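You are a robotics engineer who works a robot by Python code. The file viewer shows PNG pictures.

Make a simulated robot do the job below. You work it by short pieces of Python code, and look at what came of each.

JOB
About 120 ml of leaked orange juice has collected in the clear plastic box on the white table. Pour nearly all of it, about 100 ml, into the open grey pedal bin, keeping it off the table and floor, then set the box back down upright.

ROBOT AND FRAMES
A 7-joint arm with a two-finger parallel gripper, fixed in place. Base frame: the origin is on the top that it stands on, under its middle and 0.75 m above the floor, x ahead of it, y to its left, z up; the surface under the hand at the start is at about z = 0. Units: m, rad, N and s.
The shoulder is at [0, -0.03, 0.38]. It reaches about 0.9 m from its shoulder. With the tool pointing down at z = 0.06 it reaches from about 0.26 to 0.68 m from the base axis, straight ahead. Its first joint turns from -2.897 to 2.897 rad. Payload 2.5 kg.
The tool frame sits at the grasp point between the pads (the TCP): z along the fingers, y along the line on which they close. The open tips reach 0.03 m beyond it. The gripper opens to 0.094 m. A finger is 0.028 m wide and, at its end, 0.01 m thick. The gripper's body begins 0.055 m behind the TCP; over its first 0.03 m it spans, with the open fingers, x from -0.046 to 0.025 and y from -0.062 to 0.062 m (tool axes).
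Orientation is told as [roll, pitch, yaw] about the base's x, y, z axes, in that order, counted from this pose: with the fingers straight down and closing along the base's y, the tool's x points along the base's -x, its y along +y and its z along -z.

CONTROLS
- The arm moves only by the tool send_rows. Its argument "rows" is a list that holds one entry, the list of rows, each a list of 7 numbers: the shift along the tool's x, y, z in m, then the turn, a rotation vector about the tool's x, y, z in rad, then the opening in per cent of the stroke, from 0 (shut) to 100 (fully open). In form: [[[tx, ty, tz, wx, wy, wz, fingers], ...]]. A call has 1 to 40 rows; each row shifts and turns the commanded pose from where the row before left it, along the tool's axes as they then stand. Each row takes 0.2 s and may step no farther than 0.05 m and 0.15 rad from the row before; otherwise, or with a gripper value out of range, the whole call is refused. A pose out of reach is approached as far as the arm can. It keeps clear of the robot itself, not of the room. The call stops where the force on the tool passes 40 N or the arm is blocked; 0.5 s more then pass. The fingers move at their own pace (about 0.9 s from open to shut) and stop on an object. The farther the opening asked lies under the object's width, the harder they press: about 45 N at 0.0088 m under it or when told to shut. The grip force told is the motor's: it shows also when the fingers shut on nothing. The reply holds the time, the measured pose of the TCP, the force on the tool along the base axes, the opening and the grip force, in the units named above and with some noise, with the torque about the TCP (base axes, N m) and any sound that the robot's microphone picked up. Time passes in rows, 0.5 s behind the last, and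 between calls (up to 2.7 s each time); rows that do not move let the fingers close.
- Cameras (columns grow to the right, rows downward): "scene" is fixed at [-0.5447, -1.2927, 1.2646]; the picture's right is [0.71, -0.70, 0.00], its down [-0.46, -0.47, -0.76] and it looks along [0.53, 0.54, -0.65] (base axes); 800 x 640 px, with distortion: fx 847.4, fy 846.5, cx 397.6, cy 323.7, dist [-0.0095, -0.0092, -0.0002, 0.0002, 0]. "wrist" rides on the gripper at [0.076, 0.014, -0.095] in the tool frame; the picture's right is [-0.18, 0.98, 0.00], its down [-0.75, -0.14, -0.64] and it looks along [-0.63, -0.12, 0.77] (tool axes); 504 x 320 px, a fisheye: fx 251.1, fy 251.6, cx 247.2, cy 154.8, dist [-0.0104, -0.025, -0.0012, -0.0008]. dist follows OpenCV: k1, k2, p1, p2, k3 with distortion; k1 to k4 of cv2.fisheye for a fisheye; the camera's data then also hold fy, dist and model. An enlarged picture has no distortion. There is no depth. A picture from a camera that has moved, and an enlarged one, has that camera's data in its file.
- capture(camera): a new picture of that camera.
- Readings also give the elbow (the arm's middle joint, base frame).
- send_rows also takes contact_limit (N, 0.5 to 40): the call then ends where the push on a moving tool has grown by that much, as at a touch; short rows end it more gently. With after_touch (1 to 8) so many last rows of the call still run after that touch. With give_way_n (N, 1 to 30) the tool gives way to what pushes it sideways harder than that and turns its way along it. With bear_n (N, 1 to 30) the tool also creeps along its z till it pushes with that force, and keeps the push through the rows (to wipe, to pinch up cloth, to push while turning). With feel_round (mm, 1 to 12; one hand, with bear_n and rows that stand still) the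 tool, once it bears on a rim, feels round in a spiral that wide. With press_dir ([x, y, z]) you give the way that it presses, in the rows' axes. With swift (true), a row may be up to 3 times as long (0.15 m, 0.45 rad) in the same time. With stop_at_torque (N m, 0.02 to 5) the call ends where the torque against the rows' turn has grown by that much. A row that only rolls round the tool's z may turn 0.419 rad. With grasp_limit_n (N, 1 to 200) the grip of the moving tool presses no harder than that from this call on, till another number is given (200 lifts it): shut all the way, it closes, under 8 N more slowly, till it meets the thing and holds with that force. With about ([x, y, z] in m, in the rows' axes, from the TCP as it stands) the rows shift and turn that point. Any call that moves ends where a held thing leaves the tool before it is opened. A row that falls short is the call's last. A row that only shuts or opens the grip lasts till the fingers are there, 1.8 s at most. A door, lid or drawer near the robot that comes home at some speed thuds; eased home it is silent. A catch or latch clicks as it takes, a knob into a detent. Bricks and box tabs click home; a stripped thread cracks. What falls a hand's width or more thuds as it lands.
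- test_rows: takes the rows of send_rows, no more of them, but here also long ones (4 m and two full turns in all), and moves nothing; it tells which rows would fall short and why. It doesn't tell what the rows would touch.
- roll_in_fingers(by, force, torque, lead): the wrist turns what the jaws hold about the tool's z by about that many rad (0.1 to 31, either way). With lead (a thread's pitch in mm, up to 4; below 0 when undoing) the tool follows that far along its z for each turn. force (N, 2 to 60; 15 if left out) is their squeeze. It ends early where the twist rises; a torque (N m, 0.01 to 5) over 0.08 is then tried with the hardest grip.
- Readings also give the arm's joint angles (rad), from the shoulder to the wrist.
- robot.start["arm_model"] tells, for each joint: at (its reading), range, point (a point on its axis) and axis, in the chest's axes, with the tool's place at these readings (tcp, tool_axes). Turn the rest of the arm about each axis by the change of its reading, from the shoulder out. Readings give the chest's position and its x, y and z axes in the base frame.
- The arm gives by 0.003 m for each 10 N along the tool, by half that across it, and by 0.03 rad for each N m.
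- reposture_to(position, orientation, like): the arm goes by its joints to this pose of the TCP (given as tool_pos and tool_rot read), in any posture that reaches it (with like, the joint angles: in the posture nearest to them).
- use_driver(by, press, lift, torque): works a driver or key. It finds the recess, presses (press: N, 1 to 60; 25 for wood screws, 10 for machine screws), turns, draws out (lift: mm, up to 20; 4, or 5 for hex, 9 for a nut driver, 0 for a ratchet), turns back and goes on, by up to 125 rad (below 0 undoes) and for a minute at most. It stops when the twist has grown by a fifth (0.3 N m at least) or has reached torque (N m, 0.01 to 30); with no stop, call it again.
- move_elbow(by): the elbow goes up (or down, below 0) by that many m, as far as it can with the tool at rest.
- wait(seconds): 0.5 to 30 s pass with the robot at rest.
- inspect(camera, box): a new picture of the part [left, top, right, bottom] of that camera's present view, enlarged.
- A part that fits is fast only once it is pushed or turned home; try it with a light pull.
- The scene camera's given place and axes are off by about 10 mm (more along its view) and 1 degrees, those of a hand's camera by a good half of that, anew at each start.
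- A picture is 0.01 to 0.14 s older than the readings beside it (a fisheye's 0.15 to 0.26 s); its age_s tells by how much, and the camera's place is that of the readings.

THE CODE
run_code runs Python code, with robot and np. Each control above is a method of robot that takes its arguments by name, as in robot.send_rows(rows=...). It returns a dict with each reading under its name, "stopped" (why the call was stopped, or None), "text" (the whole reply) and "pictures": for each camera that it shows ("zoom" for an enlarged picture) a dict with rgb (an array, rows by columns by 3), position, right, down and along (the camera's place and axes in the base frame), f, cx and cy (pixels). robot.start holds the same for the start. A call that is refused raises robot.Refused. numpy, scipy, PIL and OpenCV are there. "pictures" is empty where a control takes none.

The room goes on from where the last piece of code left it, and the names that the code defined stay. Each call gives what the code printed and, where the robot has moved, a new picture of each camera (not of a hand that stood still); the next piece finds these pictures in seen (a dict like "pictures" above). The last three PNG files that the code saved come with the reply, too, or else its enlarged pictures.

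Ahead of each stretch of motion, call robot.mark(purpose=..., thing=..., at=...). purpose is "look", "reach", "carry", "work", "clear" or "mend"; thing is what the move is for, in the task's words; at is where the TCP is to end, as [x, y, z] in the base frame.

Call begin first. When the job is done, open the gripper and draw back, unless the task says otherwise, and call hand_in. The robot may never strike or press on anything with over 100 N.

Request:
begin()

```text
The code runs in /workdir/runs/start0.
time: 0.0
tool_pos: [-0.0095, -0.4023, 0.6565]
tool_rot: [-0.001, 0.0, 0.002]
contact_force: [1.2, -0.1, 0.0]
wrist_torque: [0.02, -0.03, -0.02]
width: 0.0937
gripper_force: 0.0
joint angles: [1.604, 0.087, 0.007, 1.218, 0.0, 1.836, -1.597]
elbow: [-0.0034, -0.0968, 0.7422]
chest position: [-0.0007, -0.0001, 0.3804]
chest axes: [[1.0, -0.0002, 0.0], [0.0002, 1.0, 0.0], [0.0, 0.0, 1.0]]
at 0 s; pictures: scene, wrist
```

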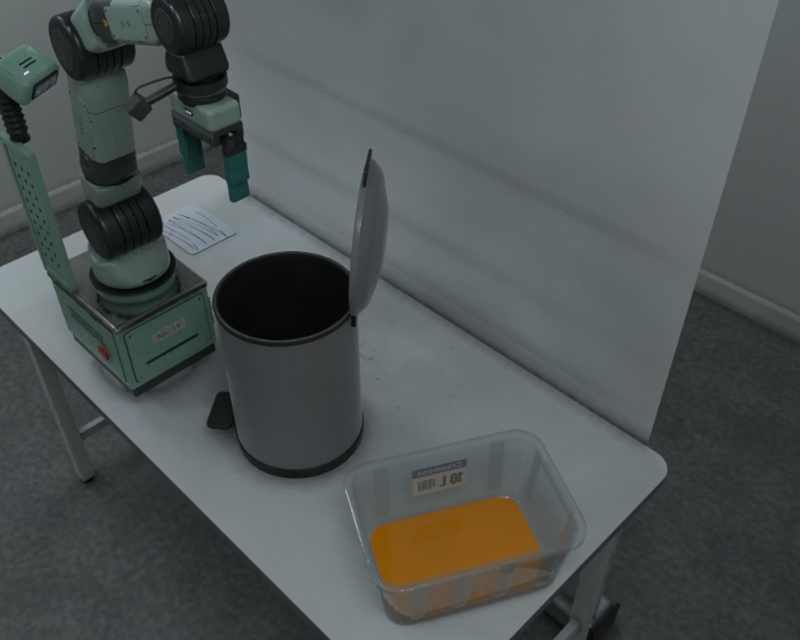

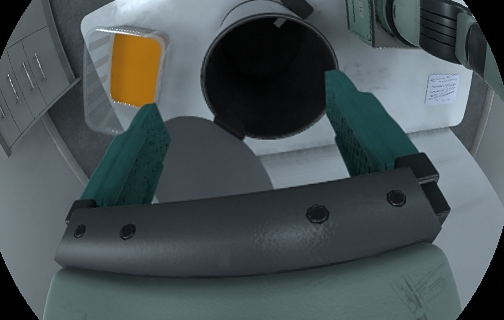

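```python
s=robot.start
for k,v in s.items():
    if k not in('pictures',): print(k,v)
for c,p in s['pictures'].items():
    print(c,{k:v for k,v in p.items() if k!='rgb'})
from PIL import Image
r=robot.inspect(camera='scene',box=[320,400,620,640]); Zbox=r['pictures']['zoom']
print({k:v for k,v in Zbox.items() if k!='rgb'}, Zbox['rgb'].shape)
r=robot.inspect(camera='scene',box=[130,130,470,490]); Zbin=r['pictures']['zoom']
r=robot.inspect(camera='wrist',box=[60,0,220,150]); Zw=r['pictures']['zoom']
print({k:v for k,v in Zw.items() if k!='rgb'}, Zw['rgb'].shape)
```

```text
stopped None
text time: 0.0
tool_pos: [-0.0095, -0.4023, 0.6565]
tool_rot: [-0.001, 0.0, 0.002]
contact_force: [1.2, -0.1, 0.0]
wrist_torque: [0.02, -0.03, -0.02]
width: 0.0937
gripper_force: 0.0
joint angles: [1.604, 0.087, 0.007, 1.218, 0.0, 1.836, -1.597]
elbow: [-0.0034, -0.0968, 0.7422]
chest position: [-0.0007, -0.0001, 0.3804]
chest axes: [[1.0, -0.0002, 0.0], [0.0002, 1.0, 0.0], [0.0, 0.0, 1.0]]
time 0.0
tool_pos [-0.0095, -0.4023, 0.6565]
tool_rot [-0.001, 0.0, 0.002]
contact_force [1.2, -0.1, 0.0]
wrist_torque [0.02, -0.03, -0.02]
width 0.0937
gripper_force 0.0
joint angles [1.604, 0.087, 0.007, 1.218, 0.0, 1.836, -1.597]
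elbow [-0.0034, -0.0968, 0.7422]
chest position [-0.0007, -0.0001, 0.3804]
chest axes [[1.0, -0.0002, 0.0], [0.0002, 1.0, 0.0], [0.0, 0.0, 1.0]]
arm_model {'at': [1.60361, 0.08779, 0.00646, 1.21754, -0.0007, 1.83644, -1.59698], 'range': [[-2.86234, 2.86234], [-1.46608, 2.05949], [-2.56563, 2.56563], [0.03491, 2.56563], [-2.86234, 2.86234], [-2.00713, 2.00713], [-3.00197, 3.00197]], 'point': [[0.0, -0.03, -0.11], [0.0, -0.03, 0.0], [-0.0003, -0.0396, 0.1093], [-0.002, -0.0991, 0.361], [-0.0045, -0.1895, 0.4242], [-0.0101, -0.4022, 0.4821], [-0.0101, -0.4022, 0.4121]], 'axis': [[0.0, 0.0, -1.0], [0.9995, -0.0328, 0.0], [-0.0029, -0.0876, 0.9962], [0.9997, -0.0264, 0.0006], [-0.0256, -0.9646, 0.2624], [0.9996, -0.0266, 0.0], [0.0, 0.0001, -1.0]], 'slides': [False, False, False, False, False, False, False], 'tcp': [-0.0101, -0.4022, 0.2771], 'tool_axes': [[-1.0, 0.0004, 0.0], [0.0004, 1.0, 0.0001], [0.0, 0.0001, -1.0]]}
scene {'position': array([-0.5447, -1.2927,  1.2646]), 'right': array([ 0.7138, -0.7004,  0.    ]), 'down': array([-0.4563, -0.4651, -0.7586]), 'along': array([ 0.5313,  0.5415, -0.6515]), 'f': 847.4, 'cx': 397.6, 'cy': 323.7, 'fy': 846.5, 'dist': array([-0.0095, -0.0092, -0.0002,  0.0002,  0.    ]), 'model': 'radial', 'age_s': 0.048}
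wrist {'position': array([-0.0864, -0.3889,  0.7521]), 'right': array([ 0.1848,  0.9828, -0.    ]), 'down': array([ 0.7534, -0.1416,  0.6422]), 'along': array([ 0.631 , -0.1187, -0.7666]), 'f': 251.1, 'cx': 247.2, 'cy': 154.8, 'fy': 251.6, 'dist': array([-0.0104, -0.025 , -0.0012, -0.0008]), 'model': 'fisheye', 'age_s': 0.184}
{'position': array([-0.5447, -1.2927,  1.2646]), 'right': array([ 0.7138, -0.7004,  0.    ]), 'down': array([-0.4563, -0.4651, -0.7586]), 'along': array([ 0.5313,  0.5415, -0.6515]), 'f': 2250.1, 'cx': 207.2, 'cy': -203.0, 'age_s': 0.048} (640, 800, 3)
{'position': array([-0.0864, -0.3889,  0.7521]), 'right': array([ 0.1848,  0.9828, -0.    ]), 'down': array([ 0.7534, -0.1416,  0.6422]), 'along': array([ 0.631 , -0.1187, -0.7666]), 'f': 456.0, 'cx': 553.5, 'cy': 484.7, 'age_s': 0.184} (504, 504, 3)
at 0 s; pictures: 002_zoom.png, 003_zoom.png, 004_zoom.png
```

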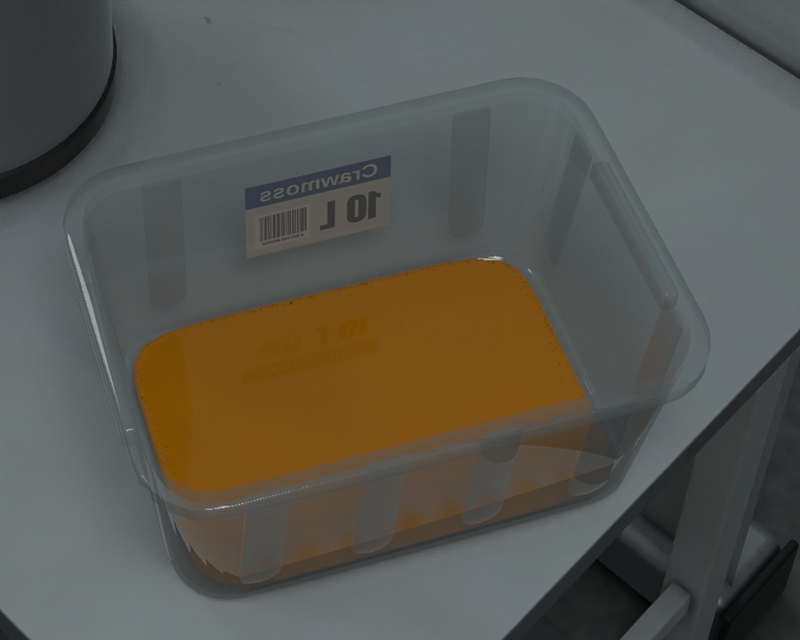

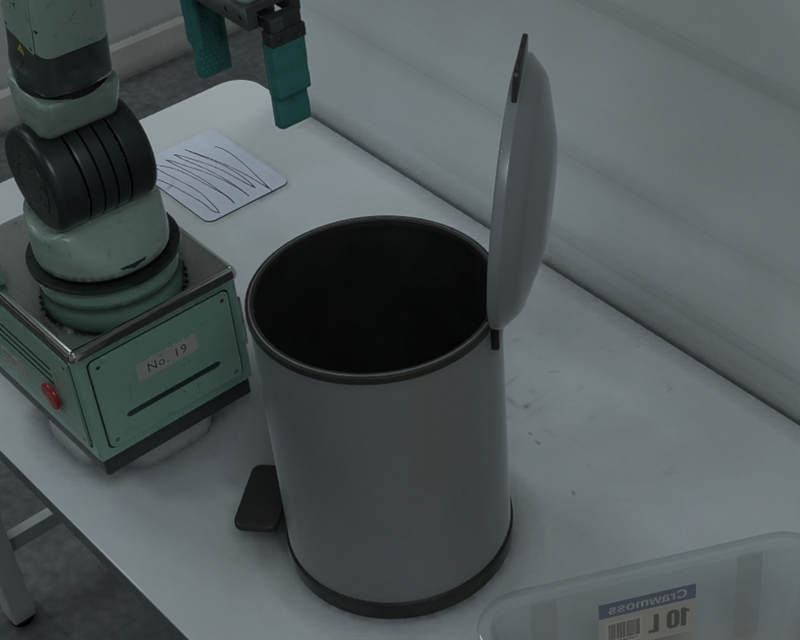

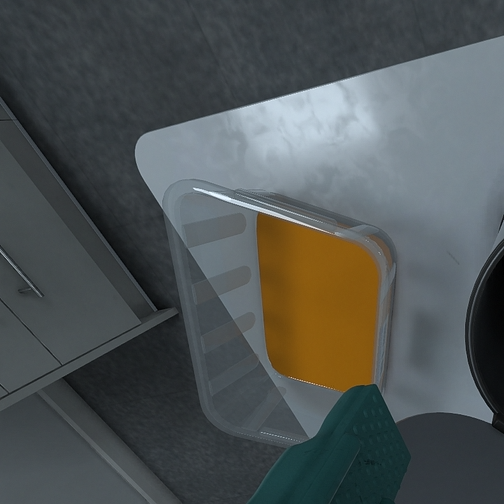

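```python
import cv2
from scipy.spatial.transform import Rotation as Rot
from scipy.optimize import least_squares
def ray(p,u,v):
    if p.get('model')=='fisheye':
        K=np.array([[p['f'],0,p['cx']],[0,p['fy'],p['cy']],[0,0,1]])
        x,y=cv2.fisheye.undistortPoints(np.array([[[u,v]]],float),K,np.array(p['dist'],float))[0,0]
    elif p.get('model')=='radial':
        K=np.array([[p['f'],0,p['cx']],[0,p['fy'],p['cy']],[0,0,1]])
        x,y=cv2.undistortPoints(np.array([[[u,v]]],float),K,np.array(p['dist'],float))[0,0]
    else:
        x=(u-p['cx'])/p['f'];y=(v-p['cy'])/p['f']
    d=x*np.array(p['right'])+y*np.array(p['down'])+np.array(p['along'])
    return np.array(p['position']),d/np.linalg.norm(d)
def onz(p,u,v,z):
    o,d=ray(p,u,v); return o+d*(z-o[2])/d[2]
def proj(p,P):
    P=np.atleast_2d(P)-np.array(p['position'])
    C=np.stack([P@np.array(p['right']),P@np.array(p['down']),P@np.array(p['along'])],1)
    if p.get('model')=='fisheye':
        r=np.hypot(C[:,0],C[:,1]);th=np.arctan2(r,C[:,2]);k=p['dist']
        td=th*(1+k[0]*th**2+k[1]*th**4+k[2]*th**6+k[3]*th**8)
        return np.stack([p['cx']+p['f']*td*C[:,0]/r,p['cy']+p['fy']*td*C[:,1]/r],1)
    if p.get('model')=='radial':
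        K=np.array([[p['f'],0,p['cx']],[0,p['fy'],p['cy']],[0,0,1]])
        return cv2.projectPoints(C,np.zeros(3),np.zeros(3),K,np.array(p['dist'],float))[0][:,0]
    return np.stack([p['cx']+p['f']*C[:,0]/C[:,2],p['cy']+p['f']*C[:,1]/C[:,2]],1)
def tri(*rs):
    A=np.zeros((3,3));b=np.zeros(3)
    for o,d in rs:
        M=np.eye(3)-np.outer(d,d);A+=M;b+=M@o
    P=np.linalg.solve(A,b)
    return P,[float(np.linalg.norm(np.cross(P-o,d))) for o,d in rs]
np.set_printoptions(precision=4,suppress=True,linewidth=160)
S0=s['pictures']['scene'];W0=s['pictures']['wrist']
def save(p,name,scale=1,gain=1.0,gamma=1.0):
    im=p['rgb'] if isinstance(p,dict) else p
    im=np.clip(255*(im/255.*gain)**gamma,0,255).astype(np.uint8)
    if scale!=1: im=cv2.resize(im,None,fx=scale,fy=scale,interpolation=cv2.INTER_CUBIC)
    Image.fromarray(im).save(name)
r=robot.inspect(camera='wrist',box=[150,0,360,215]); Zw2=r['pictures']['zoom']
print({k:v for k,v in Zw2.items() if k!='rgb'}, Zw2['rgb'].shape)
r=robot.inspect(camera='wrist',box=[75,20,185,145]); Zw3=r['pictures']['zoom']
print({k:v for k,v in Zw3.items() if k!='rgb'}, Zw3['rgb'].shape)
save(Zw2,'a.png',2,1.4,0.8);save(Zw3,'b.png',2,1.5);save(Zbox,'c.png',1.5,1.9)
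```

```text
{'position': array([-0.0864, -0.3889,  0.7521]), 'right': array([ 0.1848,  0.9828, -0.    ]), 'down': array([ 0.7534, -0.1416,  0.6422]), 'along': array([ 0.631 , -0.1187, -0.7666]), 'f': 475.8, 'cx': 229.7, 'cy': 376.9, 'age_s': 0.184} (504, 504, 3)
{'position': array([-0.0864, -0.3889,  0.7521]), 'right': array([ 0.1848,  0.9828, -0.    ]), 'down': array([ 0.7534, -0.1416,  0.6422]), 'along': array([ 0.631 , -0.1187, -0.7666]), 'f': 695.0, 'cx': 680.0, 'cy': 531.5, 'age_s': 0.184} (504, 504, 3)
at 0 s; pictures: a.png, b.png, c.png
```

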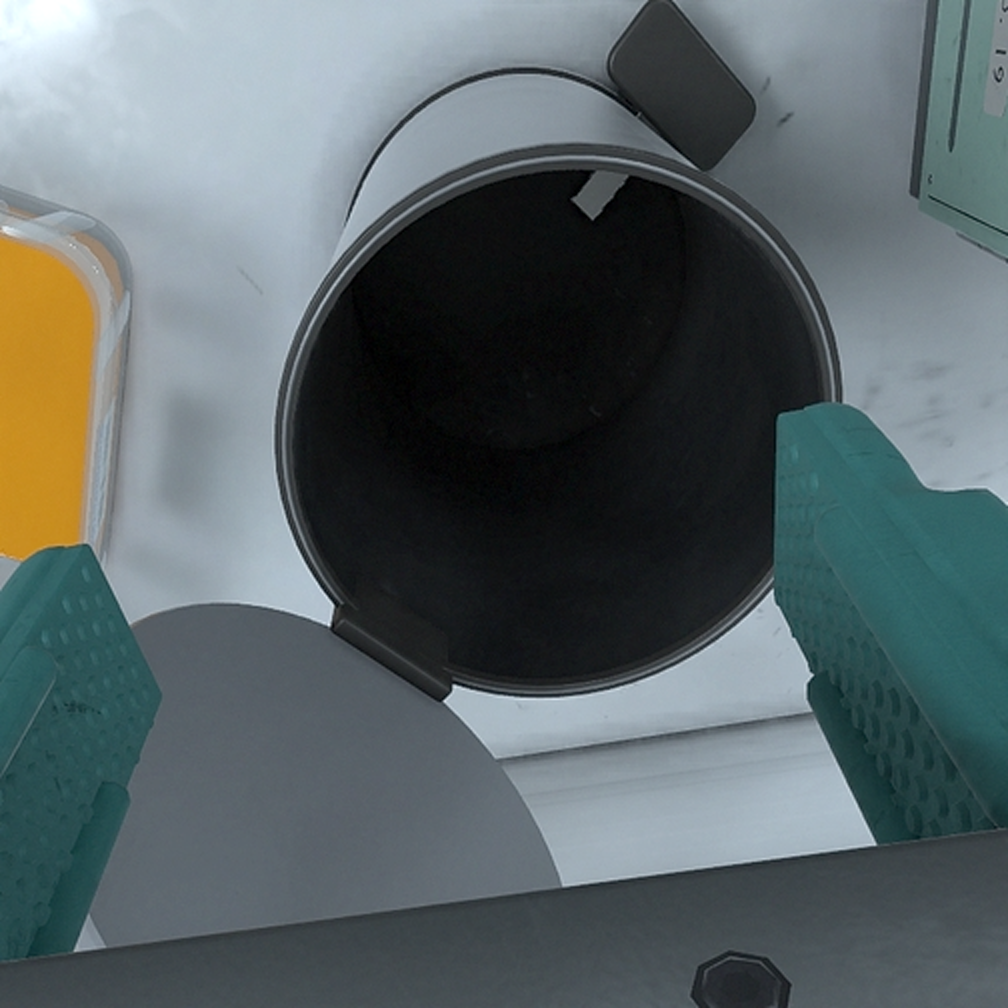

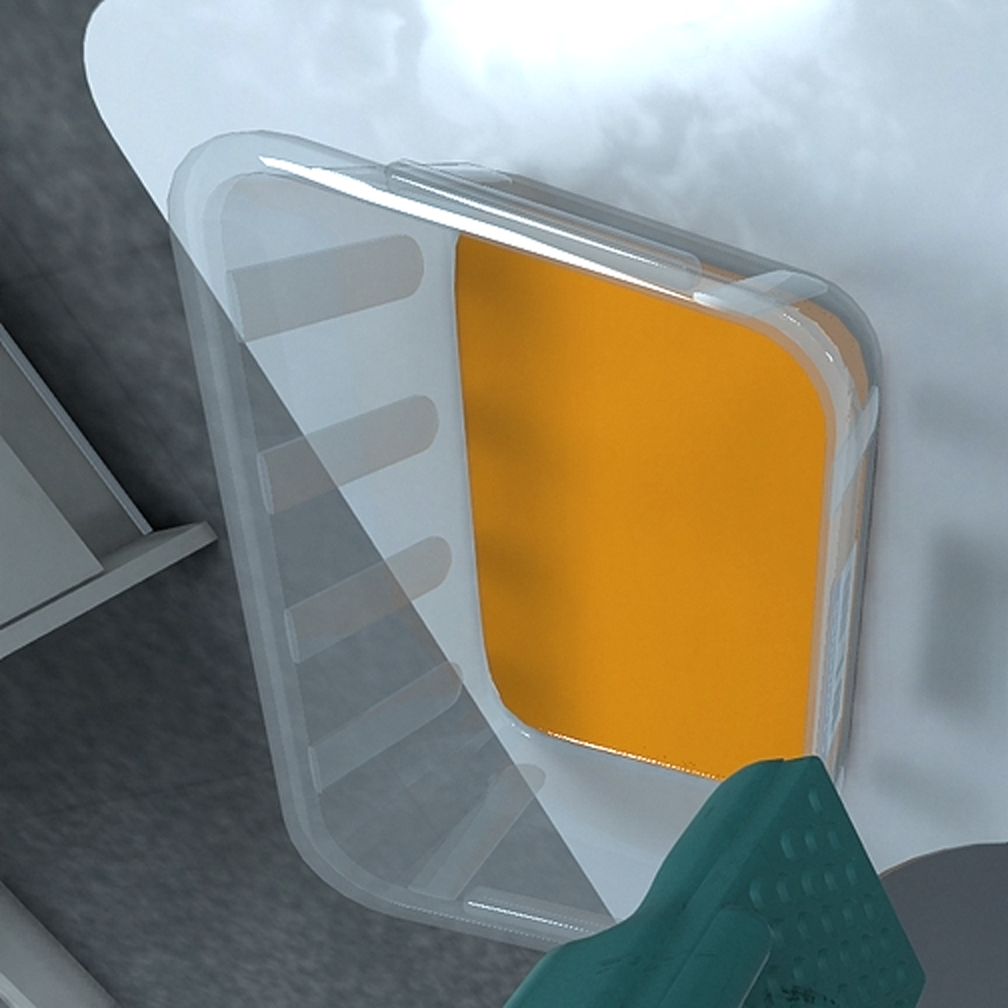

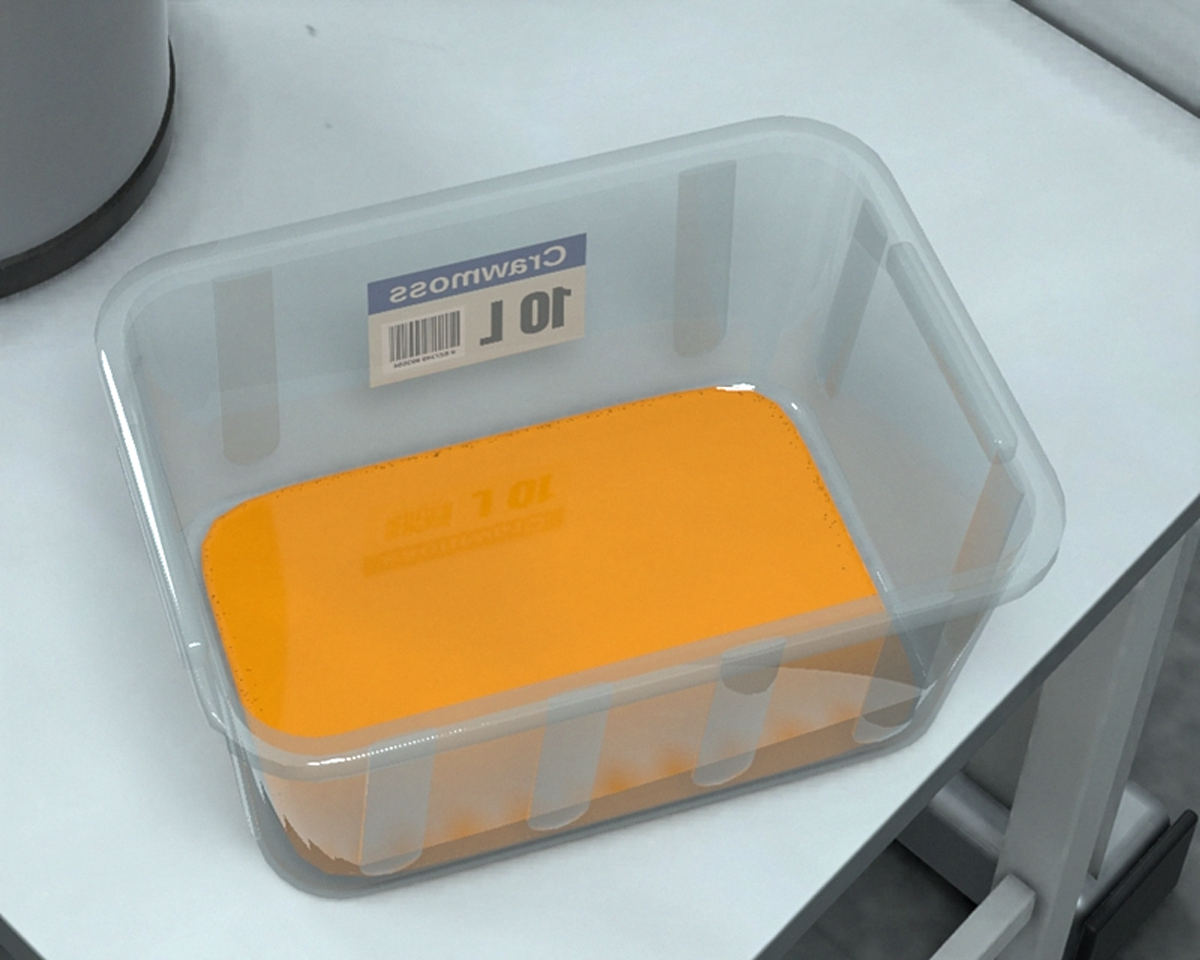

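```python
def sd_rr(P,cx,cy,th,a,b,r):
    c,s_=np.cos(th),np.sin(th)
    x=(P[0]-cx)*c+(P[1]-cy)*s_; y=-(P[0]-cx)*s_+(P[1]-cy)*c
    q=np.array([abs(x)-(a-r),abs(y)-(b-r)])
    return np.linalg.norm(np.maximum(q,0))+min(max(q),0)-r
pc=np.array([(95,335),(103,297),(130,268),(175,248),(400,199),(600,154),(770,117),(810,118),(850,133),(880,158),(960,305),(1055,478),(1066,515),(125,470),(160,590)])/1.5
pb=np.array([(170,205),(180,165),(215,137),(255,130),(300,138),(385,165),(183,300),(232,560),(285,820),(300,865),(340,897),(400,918),(530,950)])/2
def res(x):
    return [sd_rr(onz(Zbox,*p,x[6]),*x[:6]) for p in pc]+[sd_rr(onz(Zw3,*p,x[6]),*x[:6]) for p in pb]
f=least_squares(res,[0.05,-0.8,-0.5,.18,.13,.04,.15]);print(f.x,np.degrees(f.x[2]),f.fun)
boxfit=f.x
# bin rim outer
ps=np.array([(246,305),(260,268),(300,236),(385,216),(450,226),(480,243),(260,345),(300,371),(360,379),(430,369),(470,343)])
pw=np.array([(276,440),(300,320),(380,215),(470,160),(570,144),(700,170),(800,255),(842,380),(770,595),(680,668),(560,695),(470,688),(310,575)])/2
def res2(x):
    return [np.linalg.norm(onz(Zbin,*p,x[3])[:2]-x[:2])-x[2] for p in ps]+[np.linalg.norm(onz(Zw2,*p,x[3])[:2]-x[:2])-x[2] for p in pw]
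f=least_squares(res2,[0,-.4,.1,.3]);print(f.x,f.fun);binfit=f.x
# bin base
for p in [(290,560),(320,598),(390,617),(460,600),(505,560),(513,520)]: print('base',onz(Zbin,*p,0))
for p in [(350,210),(420,105),(520,68),(600,88)]: print('basew',onz(Zw2,p[0]/2,p[1]/2,0.02))
print('hinge',tri(ray(Zbin,496,335),ray(Zw2,335/2,620/2)))
print('hinge ends',onz(Zw2,333/2,628/2,binfit[3]+.01),onz(Zw2,445/2,700/2,binfit[3]+.01))
print('pedal',onz(Zw2,680/2,85/2,.02),onz(Zbin,260,497,.02))
for p in [(222,178),(650,443),(665,470),(510,638),(275,638),(0,310),(250,197)]: print('table',p,onz(S0,*p,0))
for p in [(140,140),(200,118),(500,37),(165,215),(305,430)]: print('tablew',p,onz(Zw,*p,0))
for p in [(202,550),(250,497),(720,388),(785,415),(875,595),(250,715),(350,875),(930,690)]: print('juice',onz(Zbox,p[0]/1.5,p[1]/1.5,0.005))
for p in [(457,240),(490,680),(540,733),(720,778)]: print('juicew',onz(Zw3,p[0]/2,p[1]/2,0.005))
```

```text
[ 0.112  -0.7782 -0.5077  0.1773  0.1478  0.0437  0.154 ] -29.08658657367819 [-0.002  -0.0019 -0.0021 -0.0013 -0.0005  0.001   0.0019  0.0019  0.0009 -0.     -0.0006  0.0004 -0.0029  0.0008  0.0004 -0.0006 -0.0008 -0.0009  0.0003
  0.0019  0.0026  0.0004  0.0004 -0.0015  0.0022  0.0011 -0.0006 -0.0003]
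[ 0.0821 -0.3809  0.116   0.3886] [-0.0041 -0.0015  0.0034  0.0096  0.0131  0.013  -0.0021  0.0006  0.0006  0.0063  0.0039 -0.0037 -0.0004  0.0014  0.0026  0.0016  0.0014 -0.0001 -0.0033
 -0.0073 -0.0074 -0.0117 -0.0105 -0.0053]
base [ 0.0059 -0.2838  0.    ]
base [-0.0033 -0.3504  0.    ]
base [ 0.0342 -0.4236  0.    ]
base [ 0.1028 -0.4584  0.    ]
base [ 0.1757 -0.4505  0.    ]
base [ 0.2226 -0.4127  0.    ]
basew [ 0.0293 -0.4863  0.02  ]
basew [-0.0197 -0.4271  0.02  ]
basew [-0.027  -0.3615  0.02  ]
basew [-0.0074 -0.3133  0.02  ]
hinge (array([ 0.1399, -0.491 ,  0.37  ]), [0.002552967933516552, 0.0025529679335165845])
hinge ends [ 0.124  -0.4846  0.3986] [ 0.1714 -0.4442  0.3986]
pedal [ 0.0004 -0.2635  0.02  ] [ 0.0291 -0.1992  0.02  ]
table (222, 178) [0.5767 0.5692 0.    ]
table (650, 443) [ 0.5885 -0.8475  0.    ]
table (665, 470) [ 0.5503 -0.9055  0.    ]
table (510, 638) [ 0.0734 -0.9196  0.    ]
table (275, 638) [-0.1952 -0.6561  0.    ]
table (0, 310) [-0.1435  0.4454  0.    ]
table (250, 197) [0.5725 0.4311 0.    ]
tablew (140, 140) [-0.1501 -0.9312  0.    ]
tablew (200, 118) [-0.1556 -0.8383  0.    ]
tablew (500, 37) [-0.1566 -0.44    0.    ]
tablew (165, 215) [-0.0681 -0.9611  0.    ]
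tablew (305, 430) [ 0.3058 -0.957   0.    ]
juice [ 0.0418 -0.6262  0.005 ]
juice [ 0.0764 -0.6207  0.005 ]
juice [ 0.2734 -0.7291  0.005 ]
juice [ 0.2829 -0.76    0.005 ]
juice [ 0.2359 -0.8494  0.005 ]
juice [-0.0003 -0.7011  0.005 ]
juice [-0.0223 -0.7831  0.005 ]
juice [ 0.2151 -0.8955  0.005 ]
juicew [-0.0441 -0.8275  0.005 ]
juicew [ 0.1573 -0.9391  0.005 ]
juicew [ 0.1925 -0.9294  0.005 ]
juicew [ 0.2392 -0.8398  0.005 ]
at 0 s; pictures: none, as the robot has not moved
```

```python
def zoom(cam,box):
    return robot.inspect(camera=cam,box=box)['pictures']['zoom']
Zs1=zoom('scene',[110,110,310,270])
Zs2=zoom('scene',[40,250,290,450])
Zw4=zoom('wrist',[330,0,490,140])
save(Zs1,'a.png',1.5,1.8);save(Zs2,'b.png',1.5,1.8);save(Zw4,'c.png',2,1.3)
```

```text
at 0 s; pictures: a.png, b.png, c.png
```

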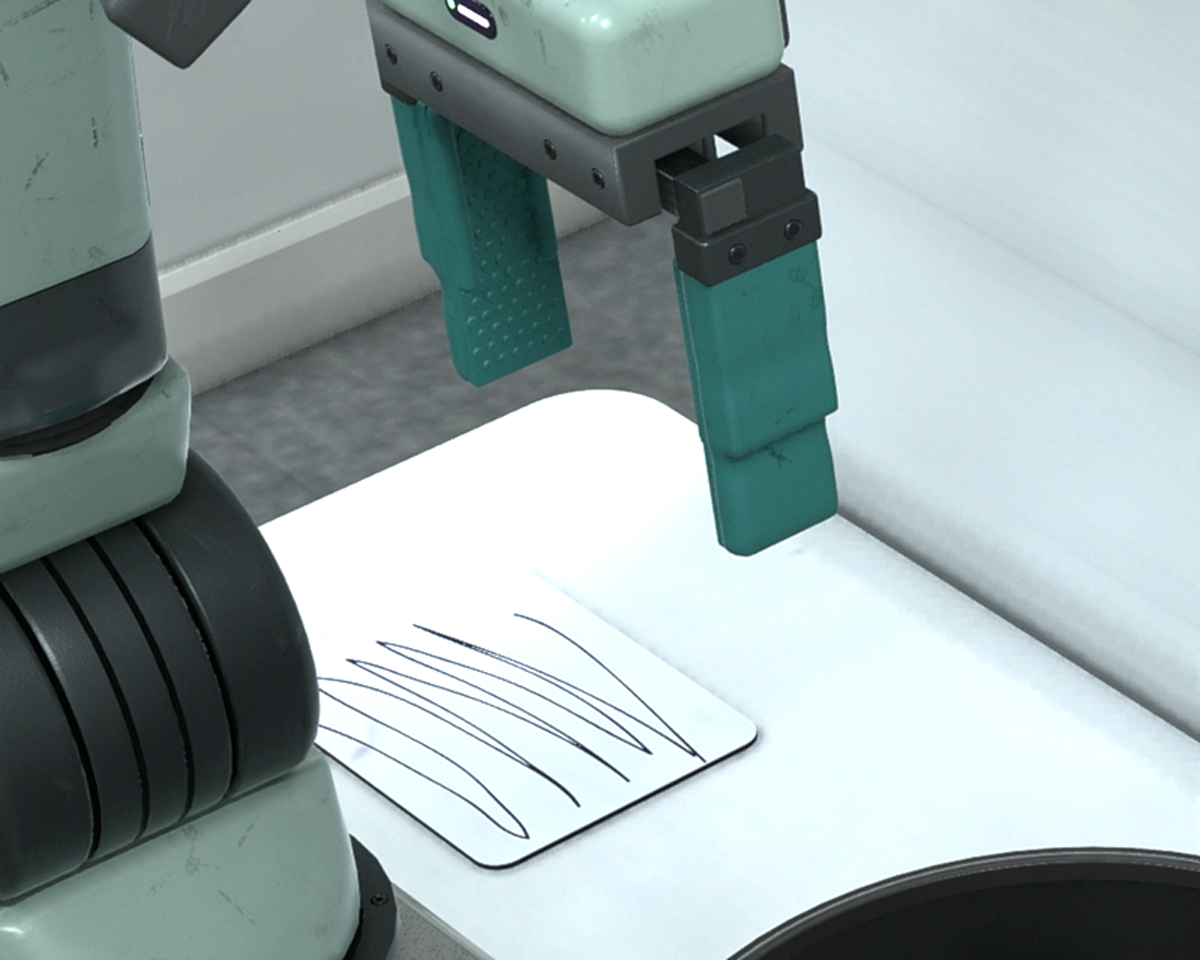

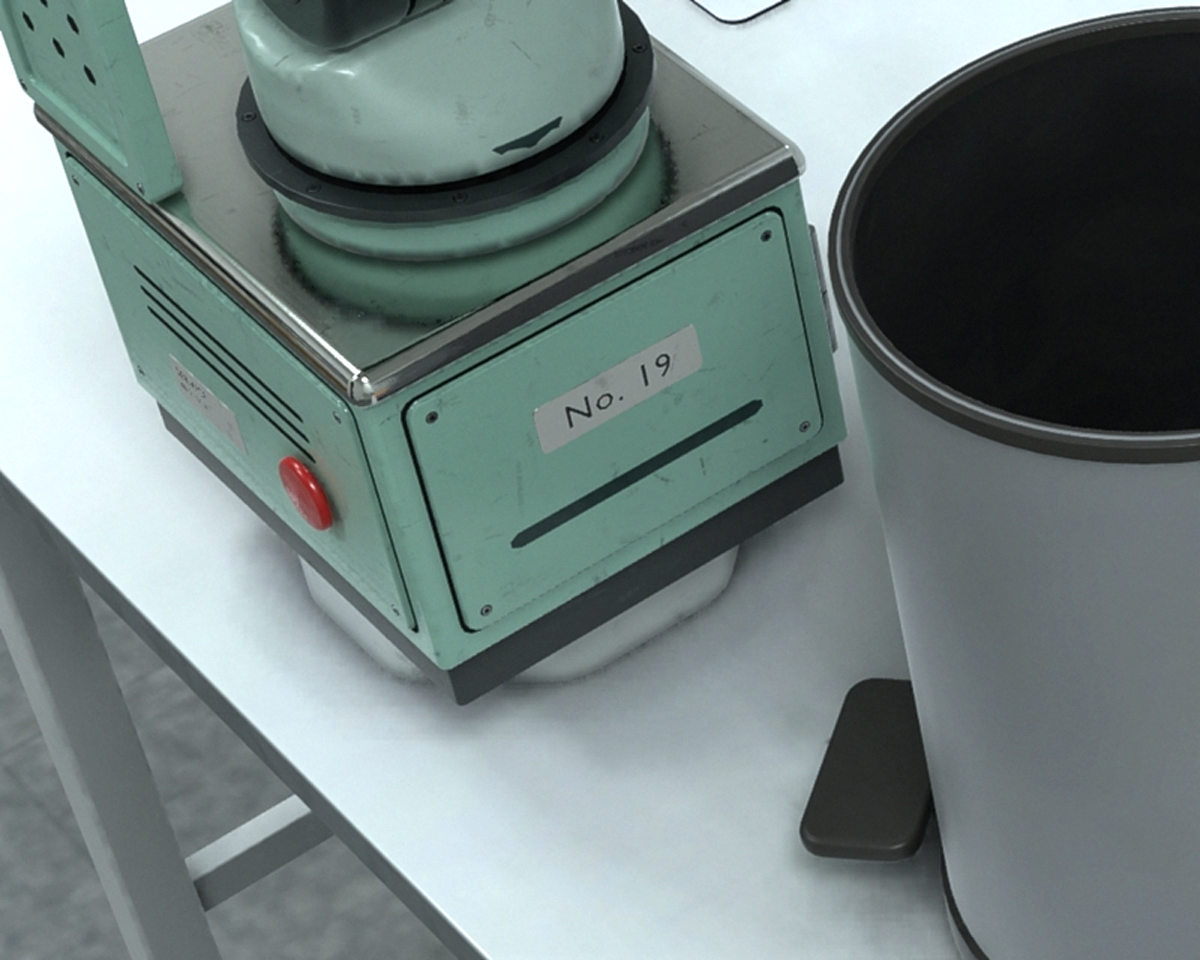

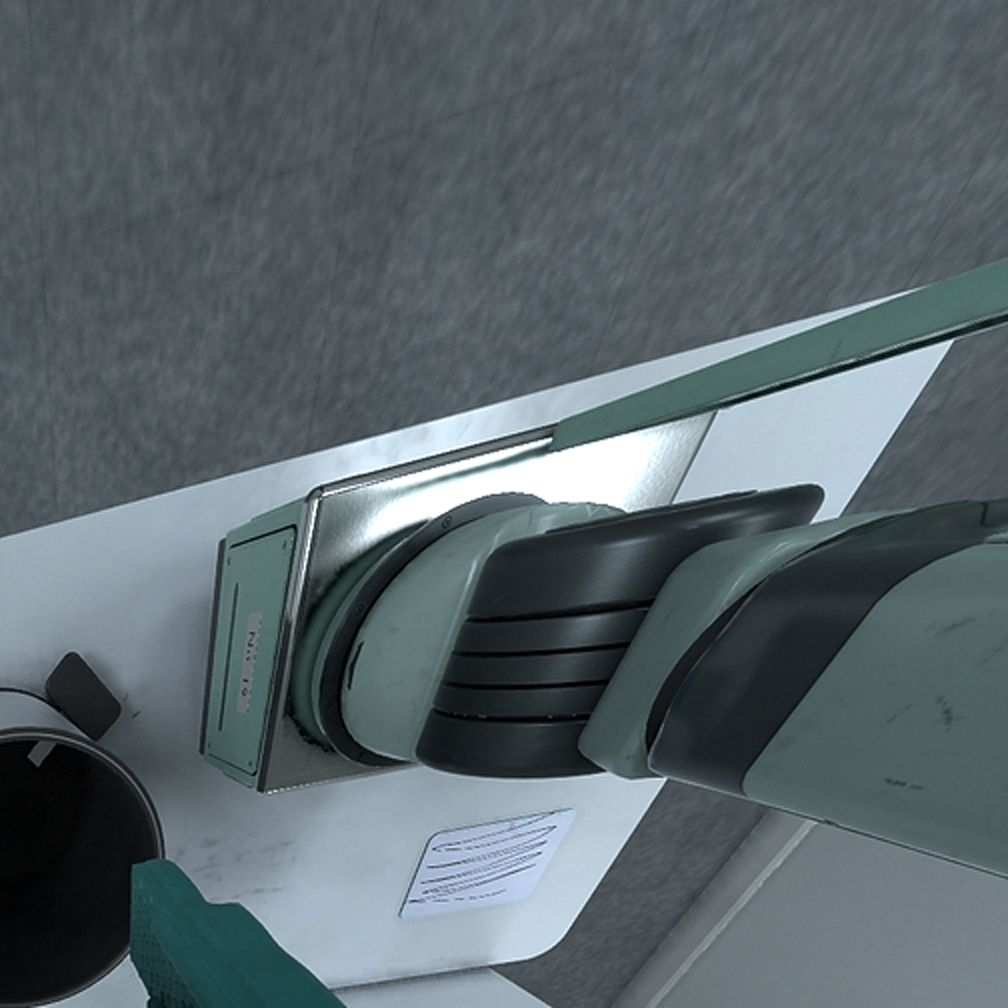

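```python
def adj(p,d):
    q=dict(p);Rm=Rot.from_rotvec(d[3:6]).as_matrix()
    q['position']=np.array(p['position'])+d[:3]
    for k in('right','down','along'): q[k]=Rm@np.array(p[k])
    return q
shared=[(Zs1,(757,735),(400,917),0.003),(Zs1,(492,866),(434,833),0.003),(Zs2,(362,385),(314,492),None),(Zs2,(797,155),(262,792),None),
(Zs2,(432,416),(285,545),None),(Zs2,(766,236),(251,757),None),(Zs2,(486,610),(229,561),None),(Zs2,(805,427),(212,740),None),(Zs2,(513,545),(237,582),None),(Zs2,(761,403),(220,732),None)]
tcp0=np.array(s['tool_pos'])
def resid(x,verbose=False):
    ds,dw=x[:6],x[6:12];bx=x[12:19];bn=x[19:24];tb=x[24:27]
    out={}
    out['prior']=np.r_[ds[:3]/.012,ds[3:]/.015,dw[:3]/.005,dw[3:]/.008]
    o=[];PP=[]
    for Z,a,b,z in shared:
        ra=ray(adj(Z,ds),a[0]/1.5,a[1]/1.5);rb=ray(adj(Zw4,dw),b[0]/2,b[1]/2)
        n=np.cross(ra[1],rb[1]);n/=np.linalg.norm(n)
        o.append((ra[0]-rb[0])@n/.002)
        P=tri(ra,rb)[0];PP.append(P)
        if z is not None:o.append((P[2]-z)/.01)
    out['shared']=np.array(o)
    Z=adj(Zs1,ds)
    out['finger']=np.r_[proj(Z,tcp0+[0,.047,-.03])[0]-np.array([526,365])/1.5,proj(Z,tcp0+[0,-.055,-.03])[0]-np.array([790,536])/1.5]/6
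    Za,Zb=adj(Zbox,ds),adj(Zw3,dw)
    out['box']=np.array([sd_rr(onz(Za,*p,bx[6]),*bx[:6]) for p in pc]+[sd_rr(onz(Zb,*p,bx[6]),*bx[:6]) for p in pb])/.002
    Za,Zb=adj(Zbin,ds),adj(Zw2,dw)
    out['bin']=np.array([np.linalg.norm(onz(Za,*p,bn[3])[:2]-bn[:2])-bn[2] for p in ps]+[np.linalg.norm(onz(Zb,*p,bn[3])[:2]-bn[:2])-bn[2] for p in pw])/.002
    out['binb']=np.array([np.linalg.norm(onz(Za,*p,0)[:2]-bn[:2])-bn[4] for p in [(320,598),(390,617),(460,600),(505,560)]]+[np.linalg.norm(onz(Zb,p[0]/2,p[1]/2,.02)[:2]-bn[:2])-bn[4] for p in [(350,210),(420,105),(520,68),(600,88)]])/.003
    o=[]
    for Z,p in [(Zs2,(2,472)),(Zs2,(487,958)),(Zbox,(2,915)),(Zbox,(45,958))]: o.append(onz(adj(Z,ds),p[0]/1.5,p[1]/1.5,0)[0]-tb[0])
    for Z,p in [(Zw,(200,118)),(Zw,(500,37)),(Zw4,(1,268.5)),(Zw4,(450,145.5))]: o.append(onz(adj(Z,dw),*p,0)[0]-tb[0])
    for Z,p in [(Zbox,(752,958)),(Zbox,(1198,497))]: o.append(onz(adj(Z,ds),p[0]/1.5,p[1]/1.5,0)[1]-tb[1])
    for Z,p in [(Zw3,(55,62)),(Zw3,(308,458))]: o.append(onz(adj(Z,dw),*p,0)[1]-tb[1])
    for Z,p in [(Zbox,(1015,2)),(Zbox,(1198,120)),(Zs1,(690,420)),(Zs1,(1198,742))]: o.append(onz(adj(Z,ds),p[0]/1.5,p[1]/1.5,0)[0]-tb[2])
    for Z,p in [(Zw2,(250,379)),(Zw2,(405,356)),(Zw4,(200,488))]: o.append(onz(adj(Z,dw),*p,0)[0]-tb[2])
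    out['table']=np.array(o)/.004
    if verbose:
        for k,v in out.items():print(k,np.round(v,1))
        print(np.array(PP))
    return np.concatenate(list(out.values()))
x0=np.r_[np.zeros(12),boxfit,binfit,.115,-.156,-.96,.57]
f=least_squares(resid,x0,loss='soft_l1',x_scale=.01);X=f.x;resid(X,True)
print(X[:6],X[6:12]);print('box',X[12:19],np.degrees(X[14]));print('bin',X[19:24]);print('table',X[24:])
```

```text
prior [-0.4 -0.8  0.1 -0.7  0.7 -0.5  2.   0.  -0.5  0.8  0.6 -0.7]
shared [ 0.9 -0.1 -0.2  0.4  0.  -0.1  0.3 -1.9  0.5 -2.1 -0.1  1. ]
finger [ 0.4  0.2 -0.1 -0.3]
box [-0.7 -0.2 -0.2  0.  -0.1  0.1  0.2  0.3 -0.  -0.4 -0.6 -0.1  0.5  0.5  0.4 -0.2 -0.4 -0.6 -0.2  0.4  0.6  0.2  0.2 -0.8  1.2  0.6 -0.4 -0. ]
bin [-0.6 -0.6 -0.4 -0.4  0.4  0.4  0.4  0.7 -0.8  0.4 -1.9 -0.3  0.3  0.3  0.5 -0.2 -0.   0.1 -0.3  0.4  1.4 -0.7 -0.3  0.6]
binb [ 0.2 -1.  -1.1  0.1  0.3  0.4  0.4  0.1]
table [-0.2 -0.1  0.   0.  -0.1  0.2  0.   0.1 -0.3 -0.5  0.4  0.4  0.2 -0.1 -0.1 -0.1  0.1  0.5 -0.6]
[[ 0.4144  0.2523  0.0021]
 [ 0.2758  0.2485  0.0068]
 [-0.1072 -0.1308  0.2389]
 [ 0.0924 -0.1294  0.2366]
 [-0.0837 -0.13    0.2072]
 [ 0.0673 -0.1336  0.2106]
 [-0.084  -0.1299  0.1009]
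 [ 0.0696 -0.1289  0.1006]
 [-0.0669 -0.1311  0.1268]
 [ 0.0552 -0.1294  0.1249]]
[-0.0052 -0.0099  0.0013 -0.0101  0.0112 -0.0079] [ 0.0101  0.0002 -0.0027  0.0067  0.0051 -0.0058]
box [ 0.1033 -0.7909 -0.5092  0.1757  0.1242  0.0446  0.1523] -29.176326492390544
bin [ 0.1019 -0.3772  0.1239  0.3446  0.123 ]
table [-0.1511 -0.9487  0.546 ]
at 0 s; pictures: none, as the robot has not moved
```

```python
DS=X[:6].copy();DW=X[6:12].copy()
Za=zoom('scene',[325,470,455,620]);Zb=zoom('scene',[490,425,610,565]);Zl=zoom('scene',[300,140,440,340])
def enh(p,name,scale=1.5,lo=1,hi=99.5):
    im=p['rgb'].astype(float);a,b=np.percentile(im.mean(2),[lo,hi])
    im=np.clip((im-a)/(b-a)*255,0,255).astype(np.uint8)
    Image.fromarray(cv2.resize(im,None,fx=scale,fy=scale,interpolation=cv2.INTER_CUBIC)).save(name)
enh(Za,'a.png');enh(Zb,'b.png');enh(Zl,'c.png')
```

```text
at 0 s; pictures: a.png, b.png, c.png
```

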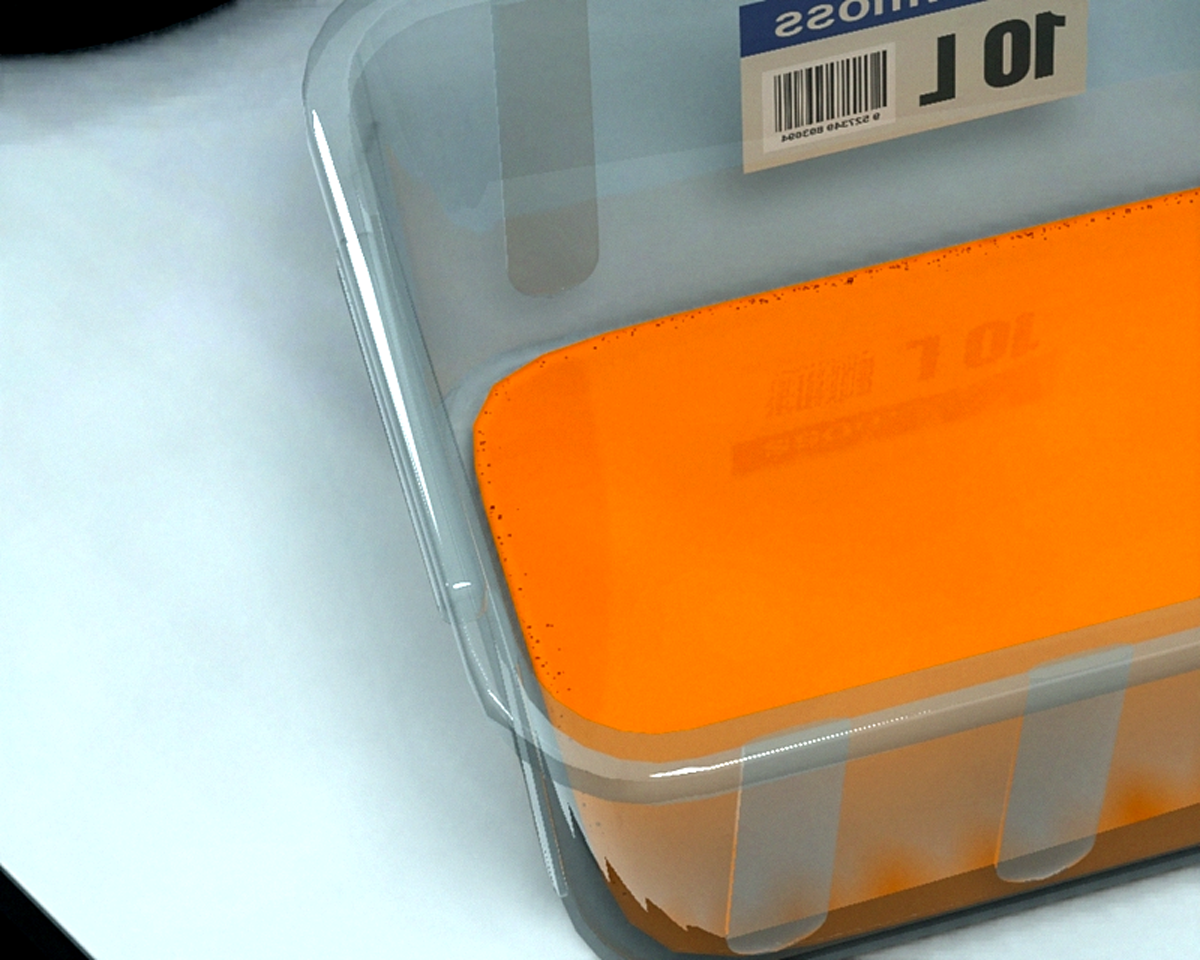

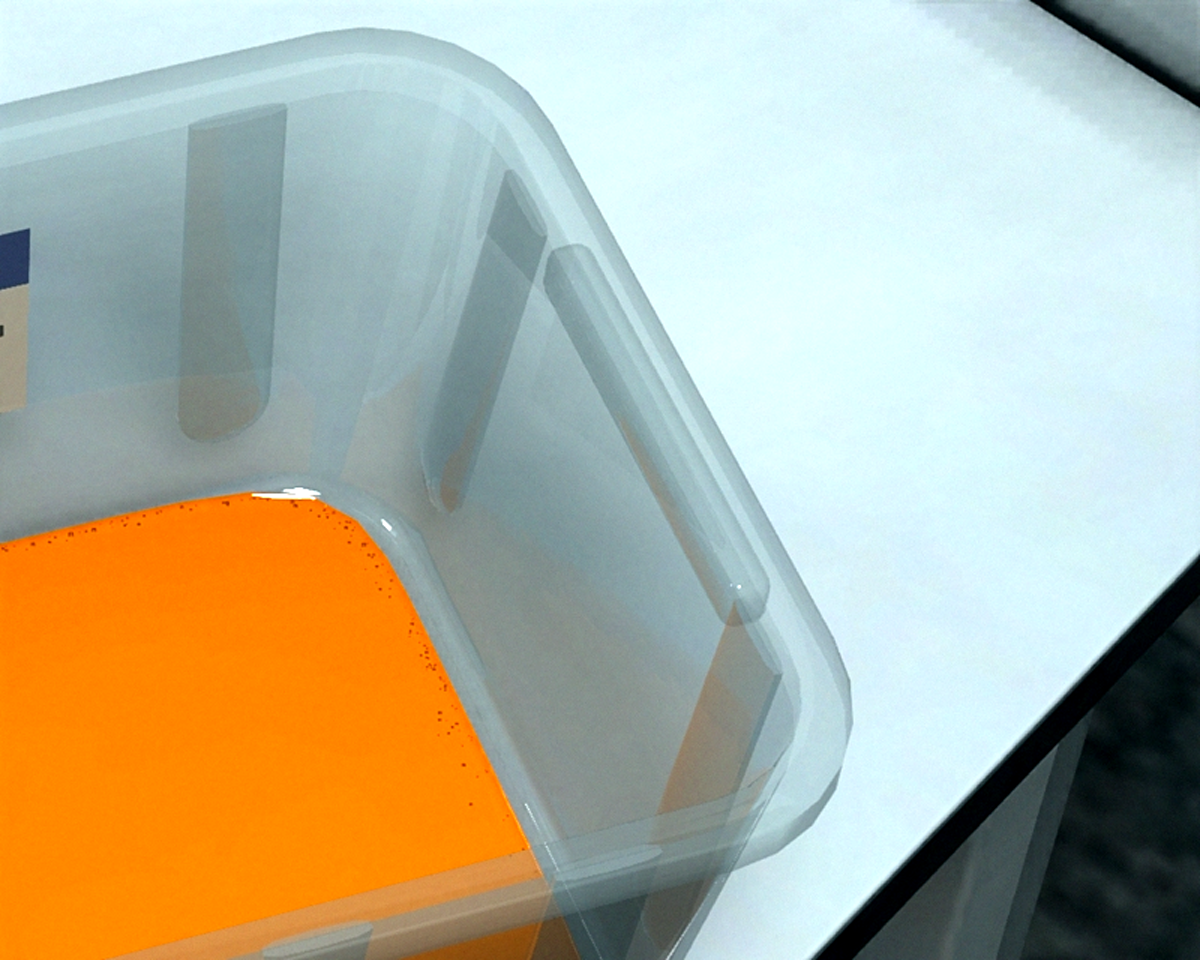

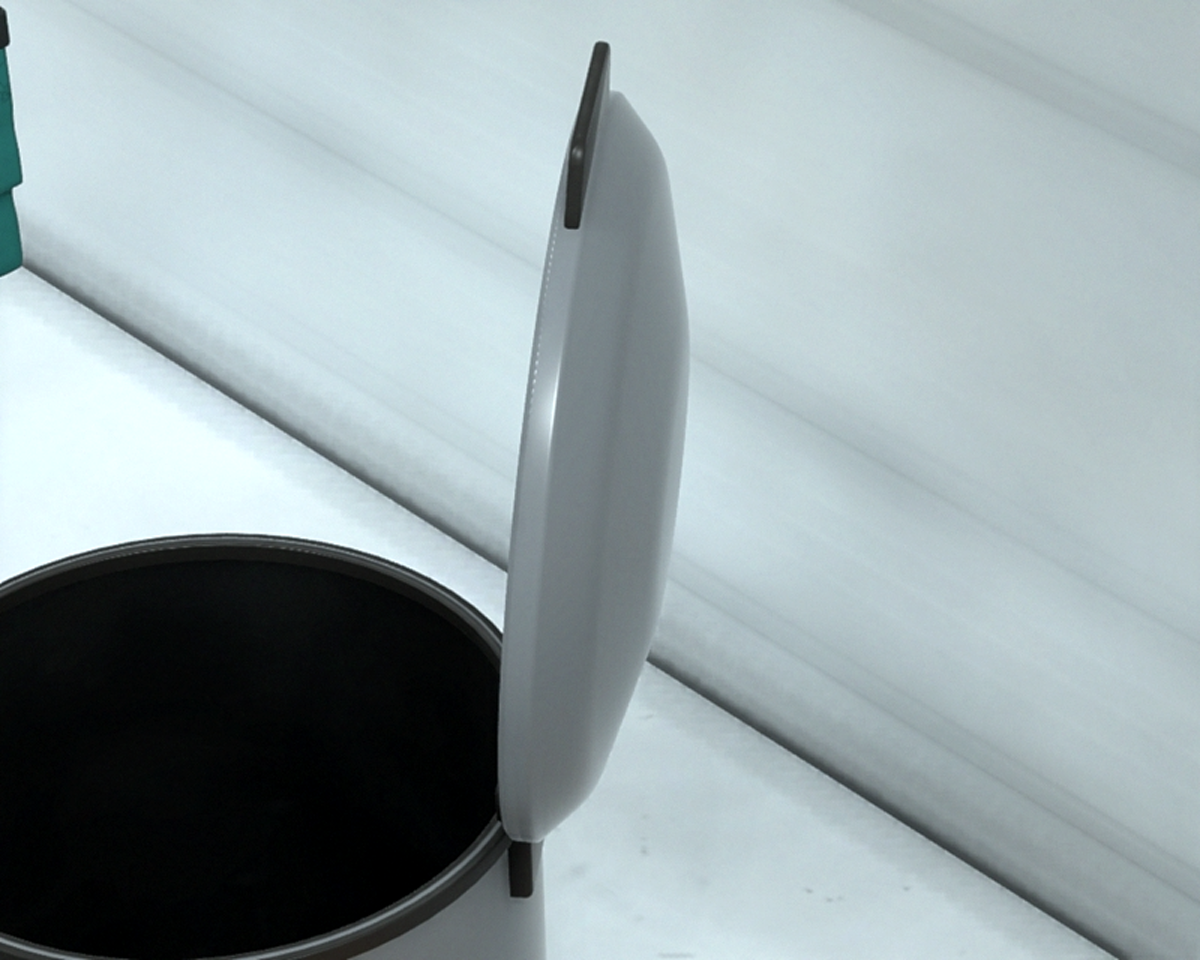

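```python
BOX=X[12:19].copy();BIN=X[19:24].copy()
Zq=adj(Zw2,DW)
h1=onz(Zq,333/2,628/2,BIN[3]+.008);h2=onz(Zq,445/2,700/2,BIN[3]+.008);hm=(h1+h2)/2
print(h1,h2,np.degrees(np.arctan2(*(hm[:2]-BIN[:2])[::-1])),np.linalg.norm(hm[:2]-BIN[:2]),np.degrees(np.arctan2(*(h2-h1)[1::-1])))
# lid disc fit
lw=np.array([(135,622),(215,602),(290,612),(497,760),(540,830),(562,885),(97,930)])/2
ls=np.array([(498,770),(510,560),(530,380),(556,220)])/1.5
def lidframe(x):
    az,dist,tilt,R=x
    n=np.array([np.cos(az),np.sin(az),0]);t=np.array([-n[1],n[0],0])
    up=np.array([0,0,1])*np.cos(tilt)+n*np.sin(tilt)
    c=np.r_[BIN[:2],BIN[3]+.01]+n*dist+up*R
    return c,t,up,np.cross(t,up),R
def lidpts(x,n=720):
    c,t,up,nn,R=lidframe(x);a=np.linspace(0,2*np.pi,n)
    return c+R*(np.outer(np.cos(a),t)+np.outer(np.sin(a),up))
def rl(x):
    P=lidpts(x,3000);a=proj(Zq,P);b=proj(adj(Zl,DS),P)
    return [np.linalg.norm(a-p,axis=1).min() for p in lw]+[np.linalg.norm(b-p,axis=1).min()/2 for p in ls]
f=least_squares(rl,[np.radians(-50),.125,0.03,.122],diff_step=1e-2);LID=f.x;print(np.degrees(LID[0]),LID,f.fun,lidframe(LID))
am=s['arm_model'];CH=np.array([0,0,.38])
AP=np.array(am['point'])+CH;AX=np.array(am['axis']);AX/=np.linalg.norm(AX,axis=1)[:,None];Q0=np.array(am['at']);QR=np.array(am['range'])
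T0=np.array(am['tcp'])+CH;R0=Rot.from_matrix(np.array(am['tool_axes']).T).as_matrix()
def rv(v):
    a=np.linalg.norm(v)
    if a<1e-12:return np.eye(3)
    k=np.array(v)/a;K=np.array([[0,-k[2],k[1]],[k[2],0,-k[0]],[-k[1],k[0],0]])
    return np.eye(3)+np.sin(a)*K+(1-np.cos(a))*K@K
def fk(q):
    R=np.eye(3);t=np.zeros(3);P=[];A=[]
    for i in range(7):
        P.append(R@AP[i]+t);A.append(R@AX[i])
        Ri=rv(AX[i]*(q[i]-Q0[i]));t=t+R@(AP[i]-Ri@AP[i]);R=R@Ri
    return R@T0+t,R@R0,np.array(P),np.array(A)
def ik(p,R,q,it=60,qn=None,k=0.0):
    q=np.array(q,float)
    for _ in range(it):
        t,Rc,P,A=fk(q)
        e=np.r_[p-t,Rot.from_matrix(R@Rc.T).as_rotvec()*.3]
        J=np.vstack([np.cross(A,t-P).T,A.T*.3])
        Ji=J.T@np.linalg.inv(J@J.T+1e-4*np.eye(6))
        dq=Ji@e
        if qn is not None: dq+=k*(np.eye(7)-np.linalg.pinv(J)@J)@(qn-q)
        m=np.abs(dq).max()
        if m>.2:dq*=.2/m
        q=np.clip(q+dq,QR[:,0],QR[:,1])
        if m<1e-5:break
    return q,np.linalg.norm(e)
RD=np.diag([-1.,1,-1])
def Rof(rpy): return Rot.from_euler('xyz',rpy).as_matrix()@RD
def rpyof(R): return Rot.from_matrix(R@RD.T).as_euler('xyz')
def rrect(a,b,r,z,n=6,m=8):
    P=[]
    cs=[(a-r,b-r,0),(-(a-r),b-r,90),(-(a-r),-(b-r),180),(a-r,-(b-r),270)]
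    for i,(cx,cy,a0) in enumerate(cs):
        for t in np.radians(np.linspace(a0,a0+90,n)):P.append([cx+r*np.cos(t),cy+r*np.sin(t),z])
        nx,ny,_=cs[(i+1)%4];t=np.radians(a0+90)
        for u in np.linspace(0,1,m+2)[1:-1]:P.append([cx+(nx-cx)*u+r*np.cos(t),cy+(ny-cy)*u+r*np.sin(t),z])
    return np.array(P)
RB0=rv([0,0,BOX[2]]);PB0=np.r_[BOX[:2],0]
def draw(im,p,P,col=(255,0,0),closed=True,sc=1):
    cv2.polylines(im,[np.round((proj(p,P)+.5)*sc*16-8).astype(np.int32)],closed,col,1,cv2.LINE_AA,4)
im=cv2.resize(np.clip(S0['rgb']*1.6,0,255).astype(np.uint8),None,fx=1.5,fy=1.5);Sa=adj(S0,DS)
a=np.linspace(0,2*np.pi,72);BR=np.c_[BIN[0]+BIN[2]*np.cos(a),BIN[1]+BIN[2]*np.sin(a),0*a+BIN[3]]
draw(im,Sa,BR,sc=1.5);draw(im,Sa,lidpts(LID),sc=1.5);draw(im,Sa,rrect(*BOX[3:7])@RB0.T+PB0,sc=1.5)
t,R,P,A=fk(s['joint angles']);draw(im,Sa,np.vstack([P,t]),(255,255,0),False,1.5)
Image.fromarray(im).save('a.png')
# juice outline
pj=[(Za,(474,430)),(Za,(493,385)),(Za,(545,354)),(Za,(800,285)),(Za,(1195,189)),(Za,(487,520)),(Za,(530,660)),(Zb,(2,544)),(Zb,(250,491)),(Zb,(355,518)),(Zb,(392,562)),(Zb,(525,845))]
pjw=[(457,245),(470,500),(487,670),(503,706),(545,735),(720,779)]
def rj(x):
    return [sd_rr(onz(adj(Z,DS),p[0]/1.5,p[1]/1.5,x[3]),*BOX[:3],*x[:3]) for Z,p in pj]+[sd_rr(onz(adj(Zw3,DW),p[0]/2,p[1]/2,x[3]),*BOX[:3],*x[:3]) for p in pjw]
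f=least_squares(rj,[.145,.095,.03,.005]);print(f.x,f.fun)
```

```text
[ 0.1561 -0.4944  0.3526] [ 0.2094 -0.4495  0.3526] -49.507899629593524 0.12456221869437005 40.10584258378964
-50.845508496438455 [-0.8874  0.1196  0.0931  0.1211] [2.8296 0.6939 0.4811 0.4385 0.0931 0.2388 0.7041 1.9999 0.8336 0.2218 0.5829] (array([ 0.1845, -0.4787,  0.4751]), array([0.7754, 0.6314, 0.    ]), array([ 0.0587, -0.0721,  0.9957]), array([ 0.6287, -0.7721, -0.0929]), np.float64(0.12106136673519503))
[0.1387 0.0945 0.0351 0.0096] [-0.0005 -0.0001 -0.0022 -0.0001  0.0008  0.0004  0.0001  0.0008 -0.      0.0012  0.0005  0.0002 -0.0008  0.0012 -0.0008  0.0006  0.0004 -0.0018]
at 0 s; pictures: a.png
```

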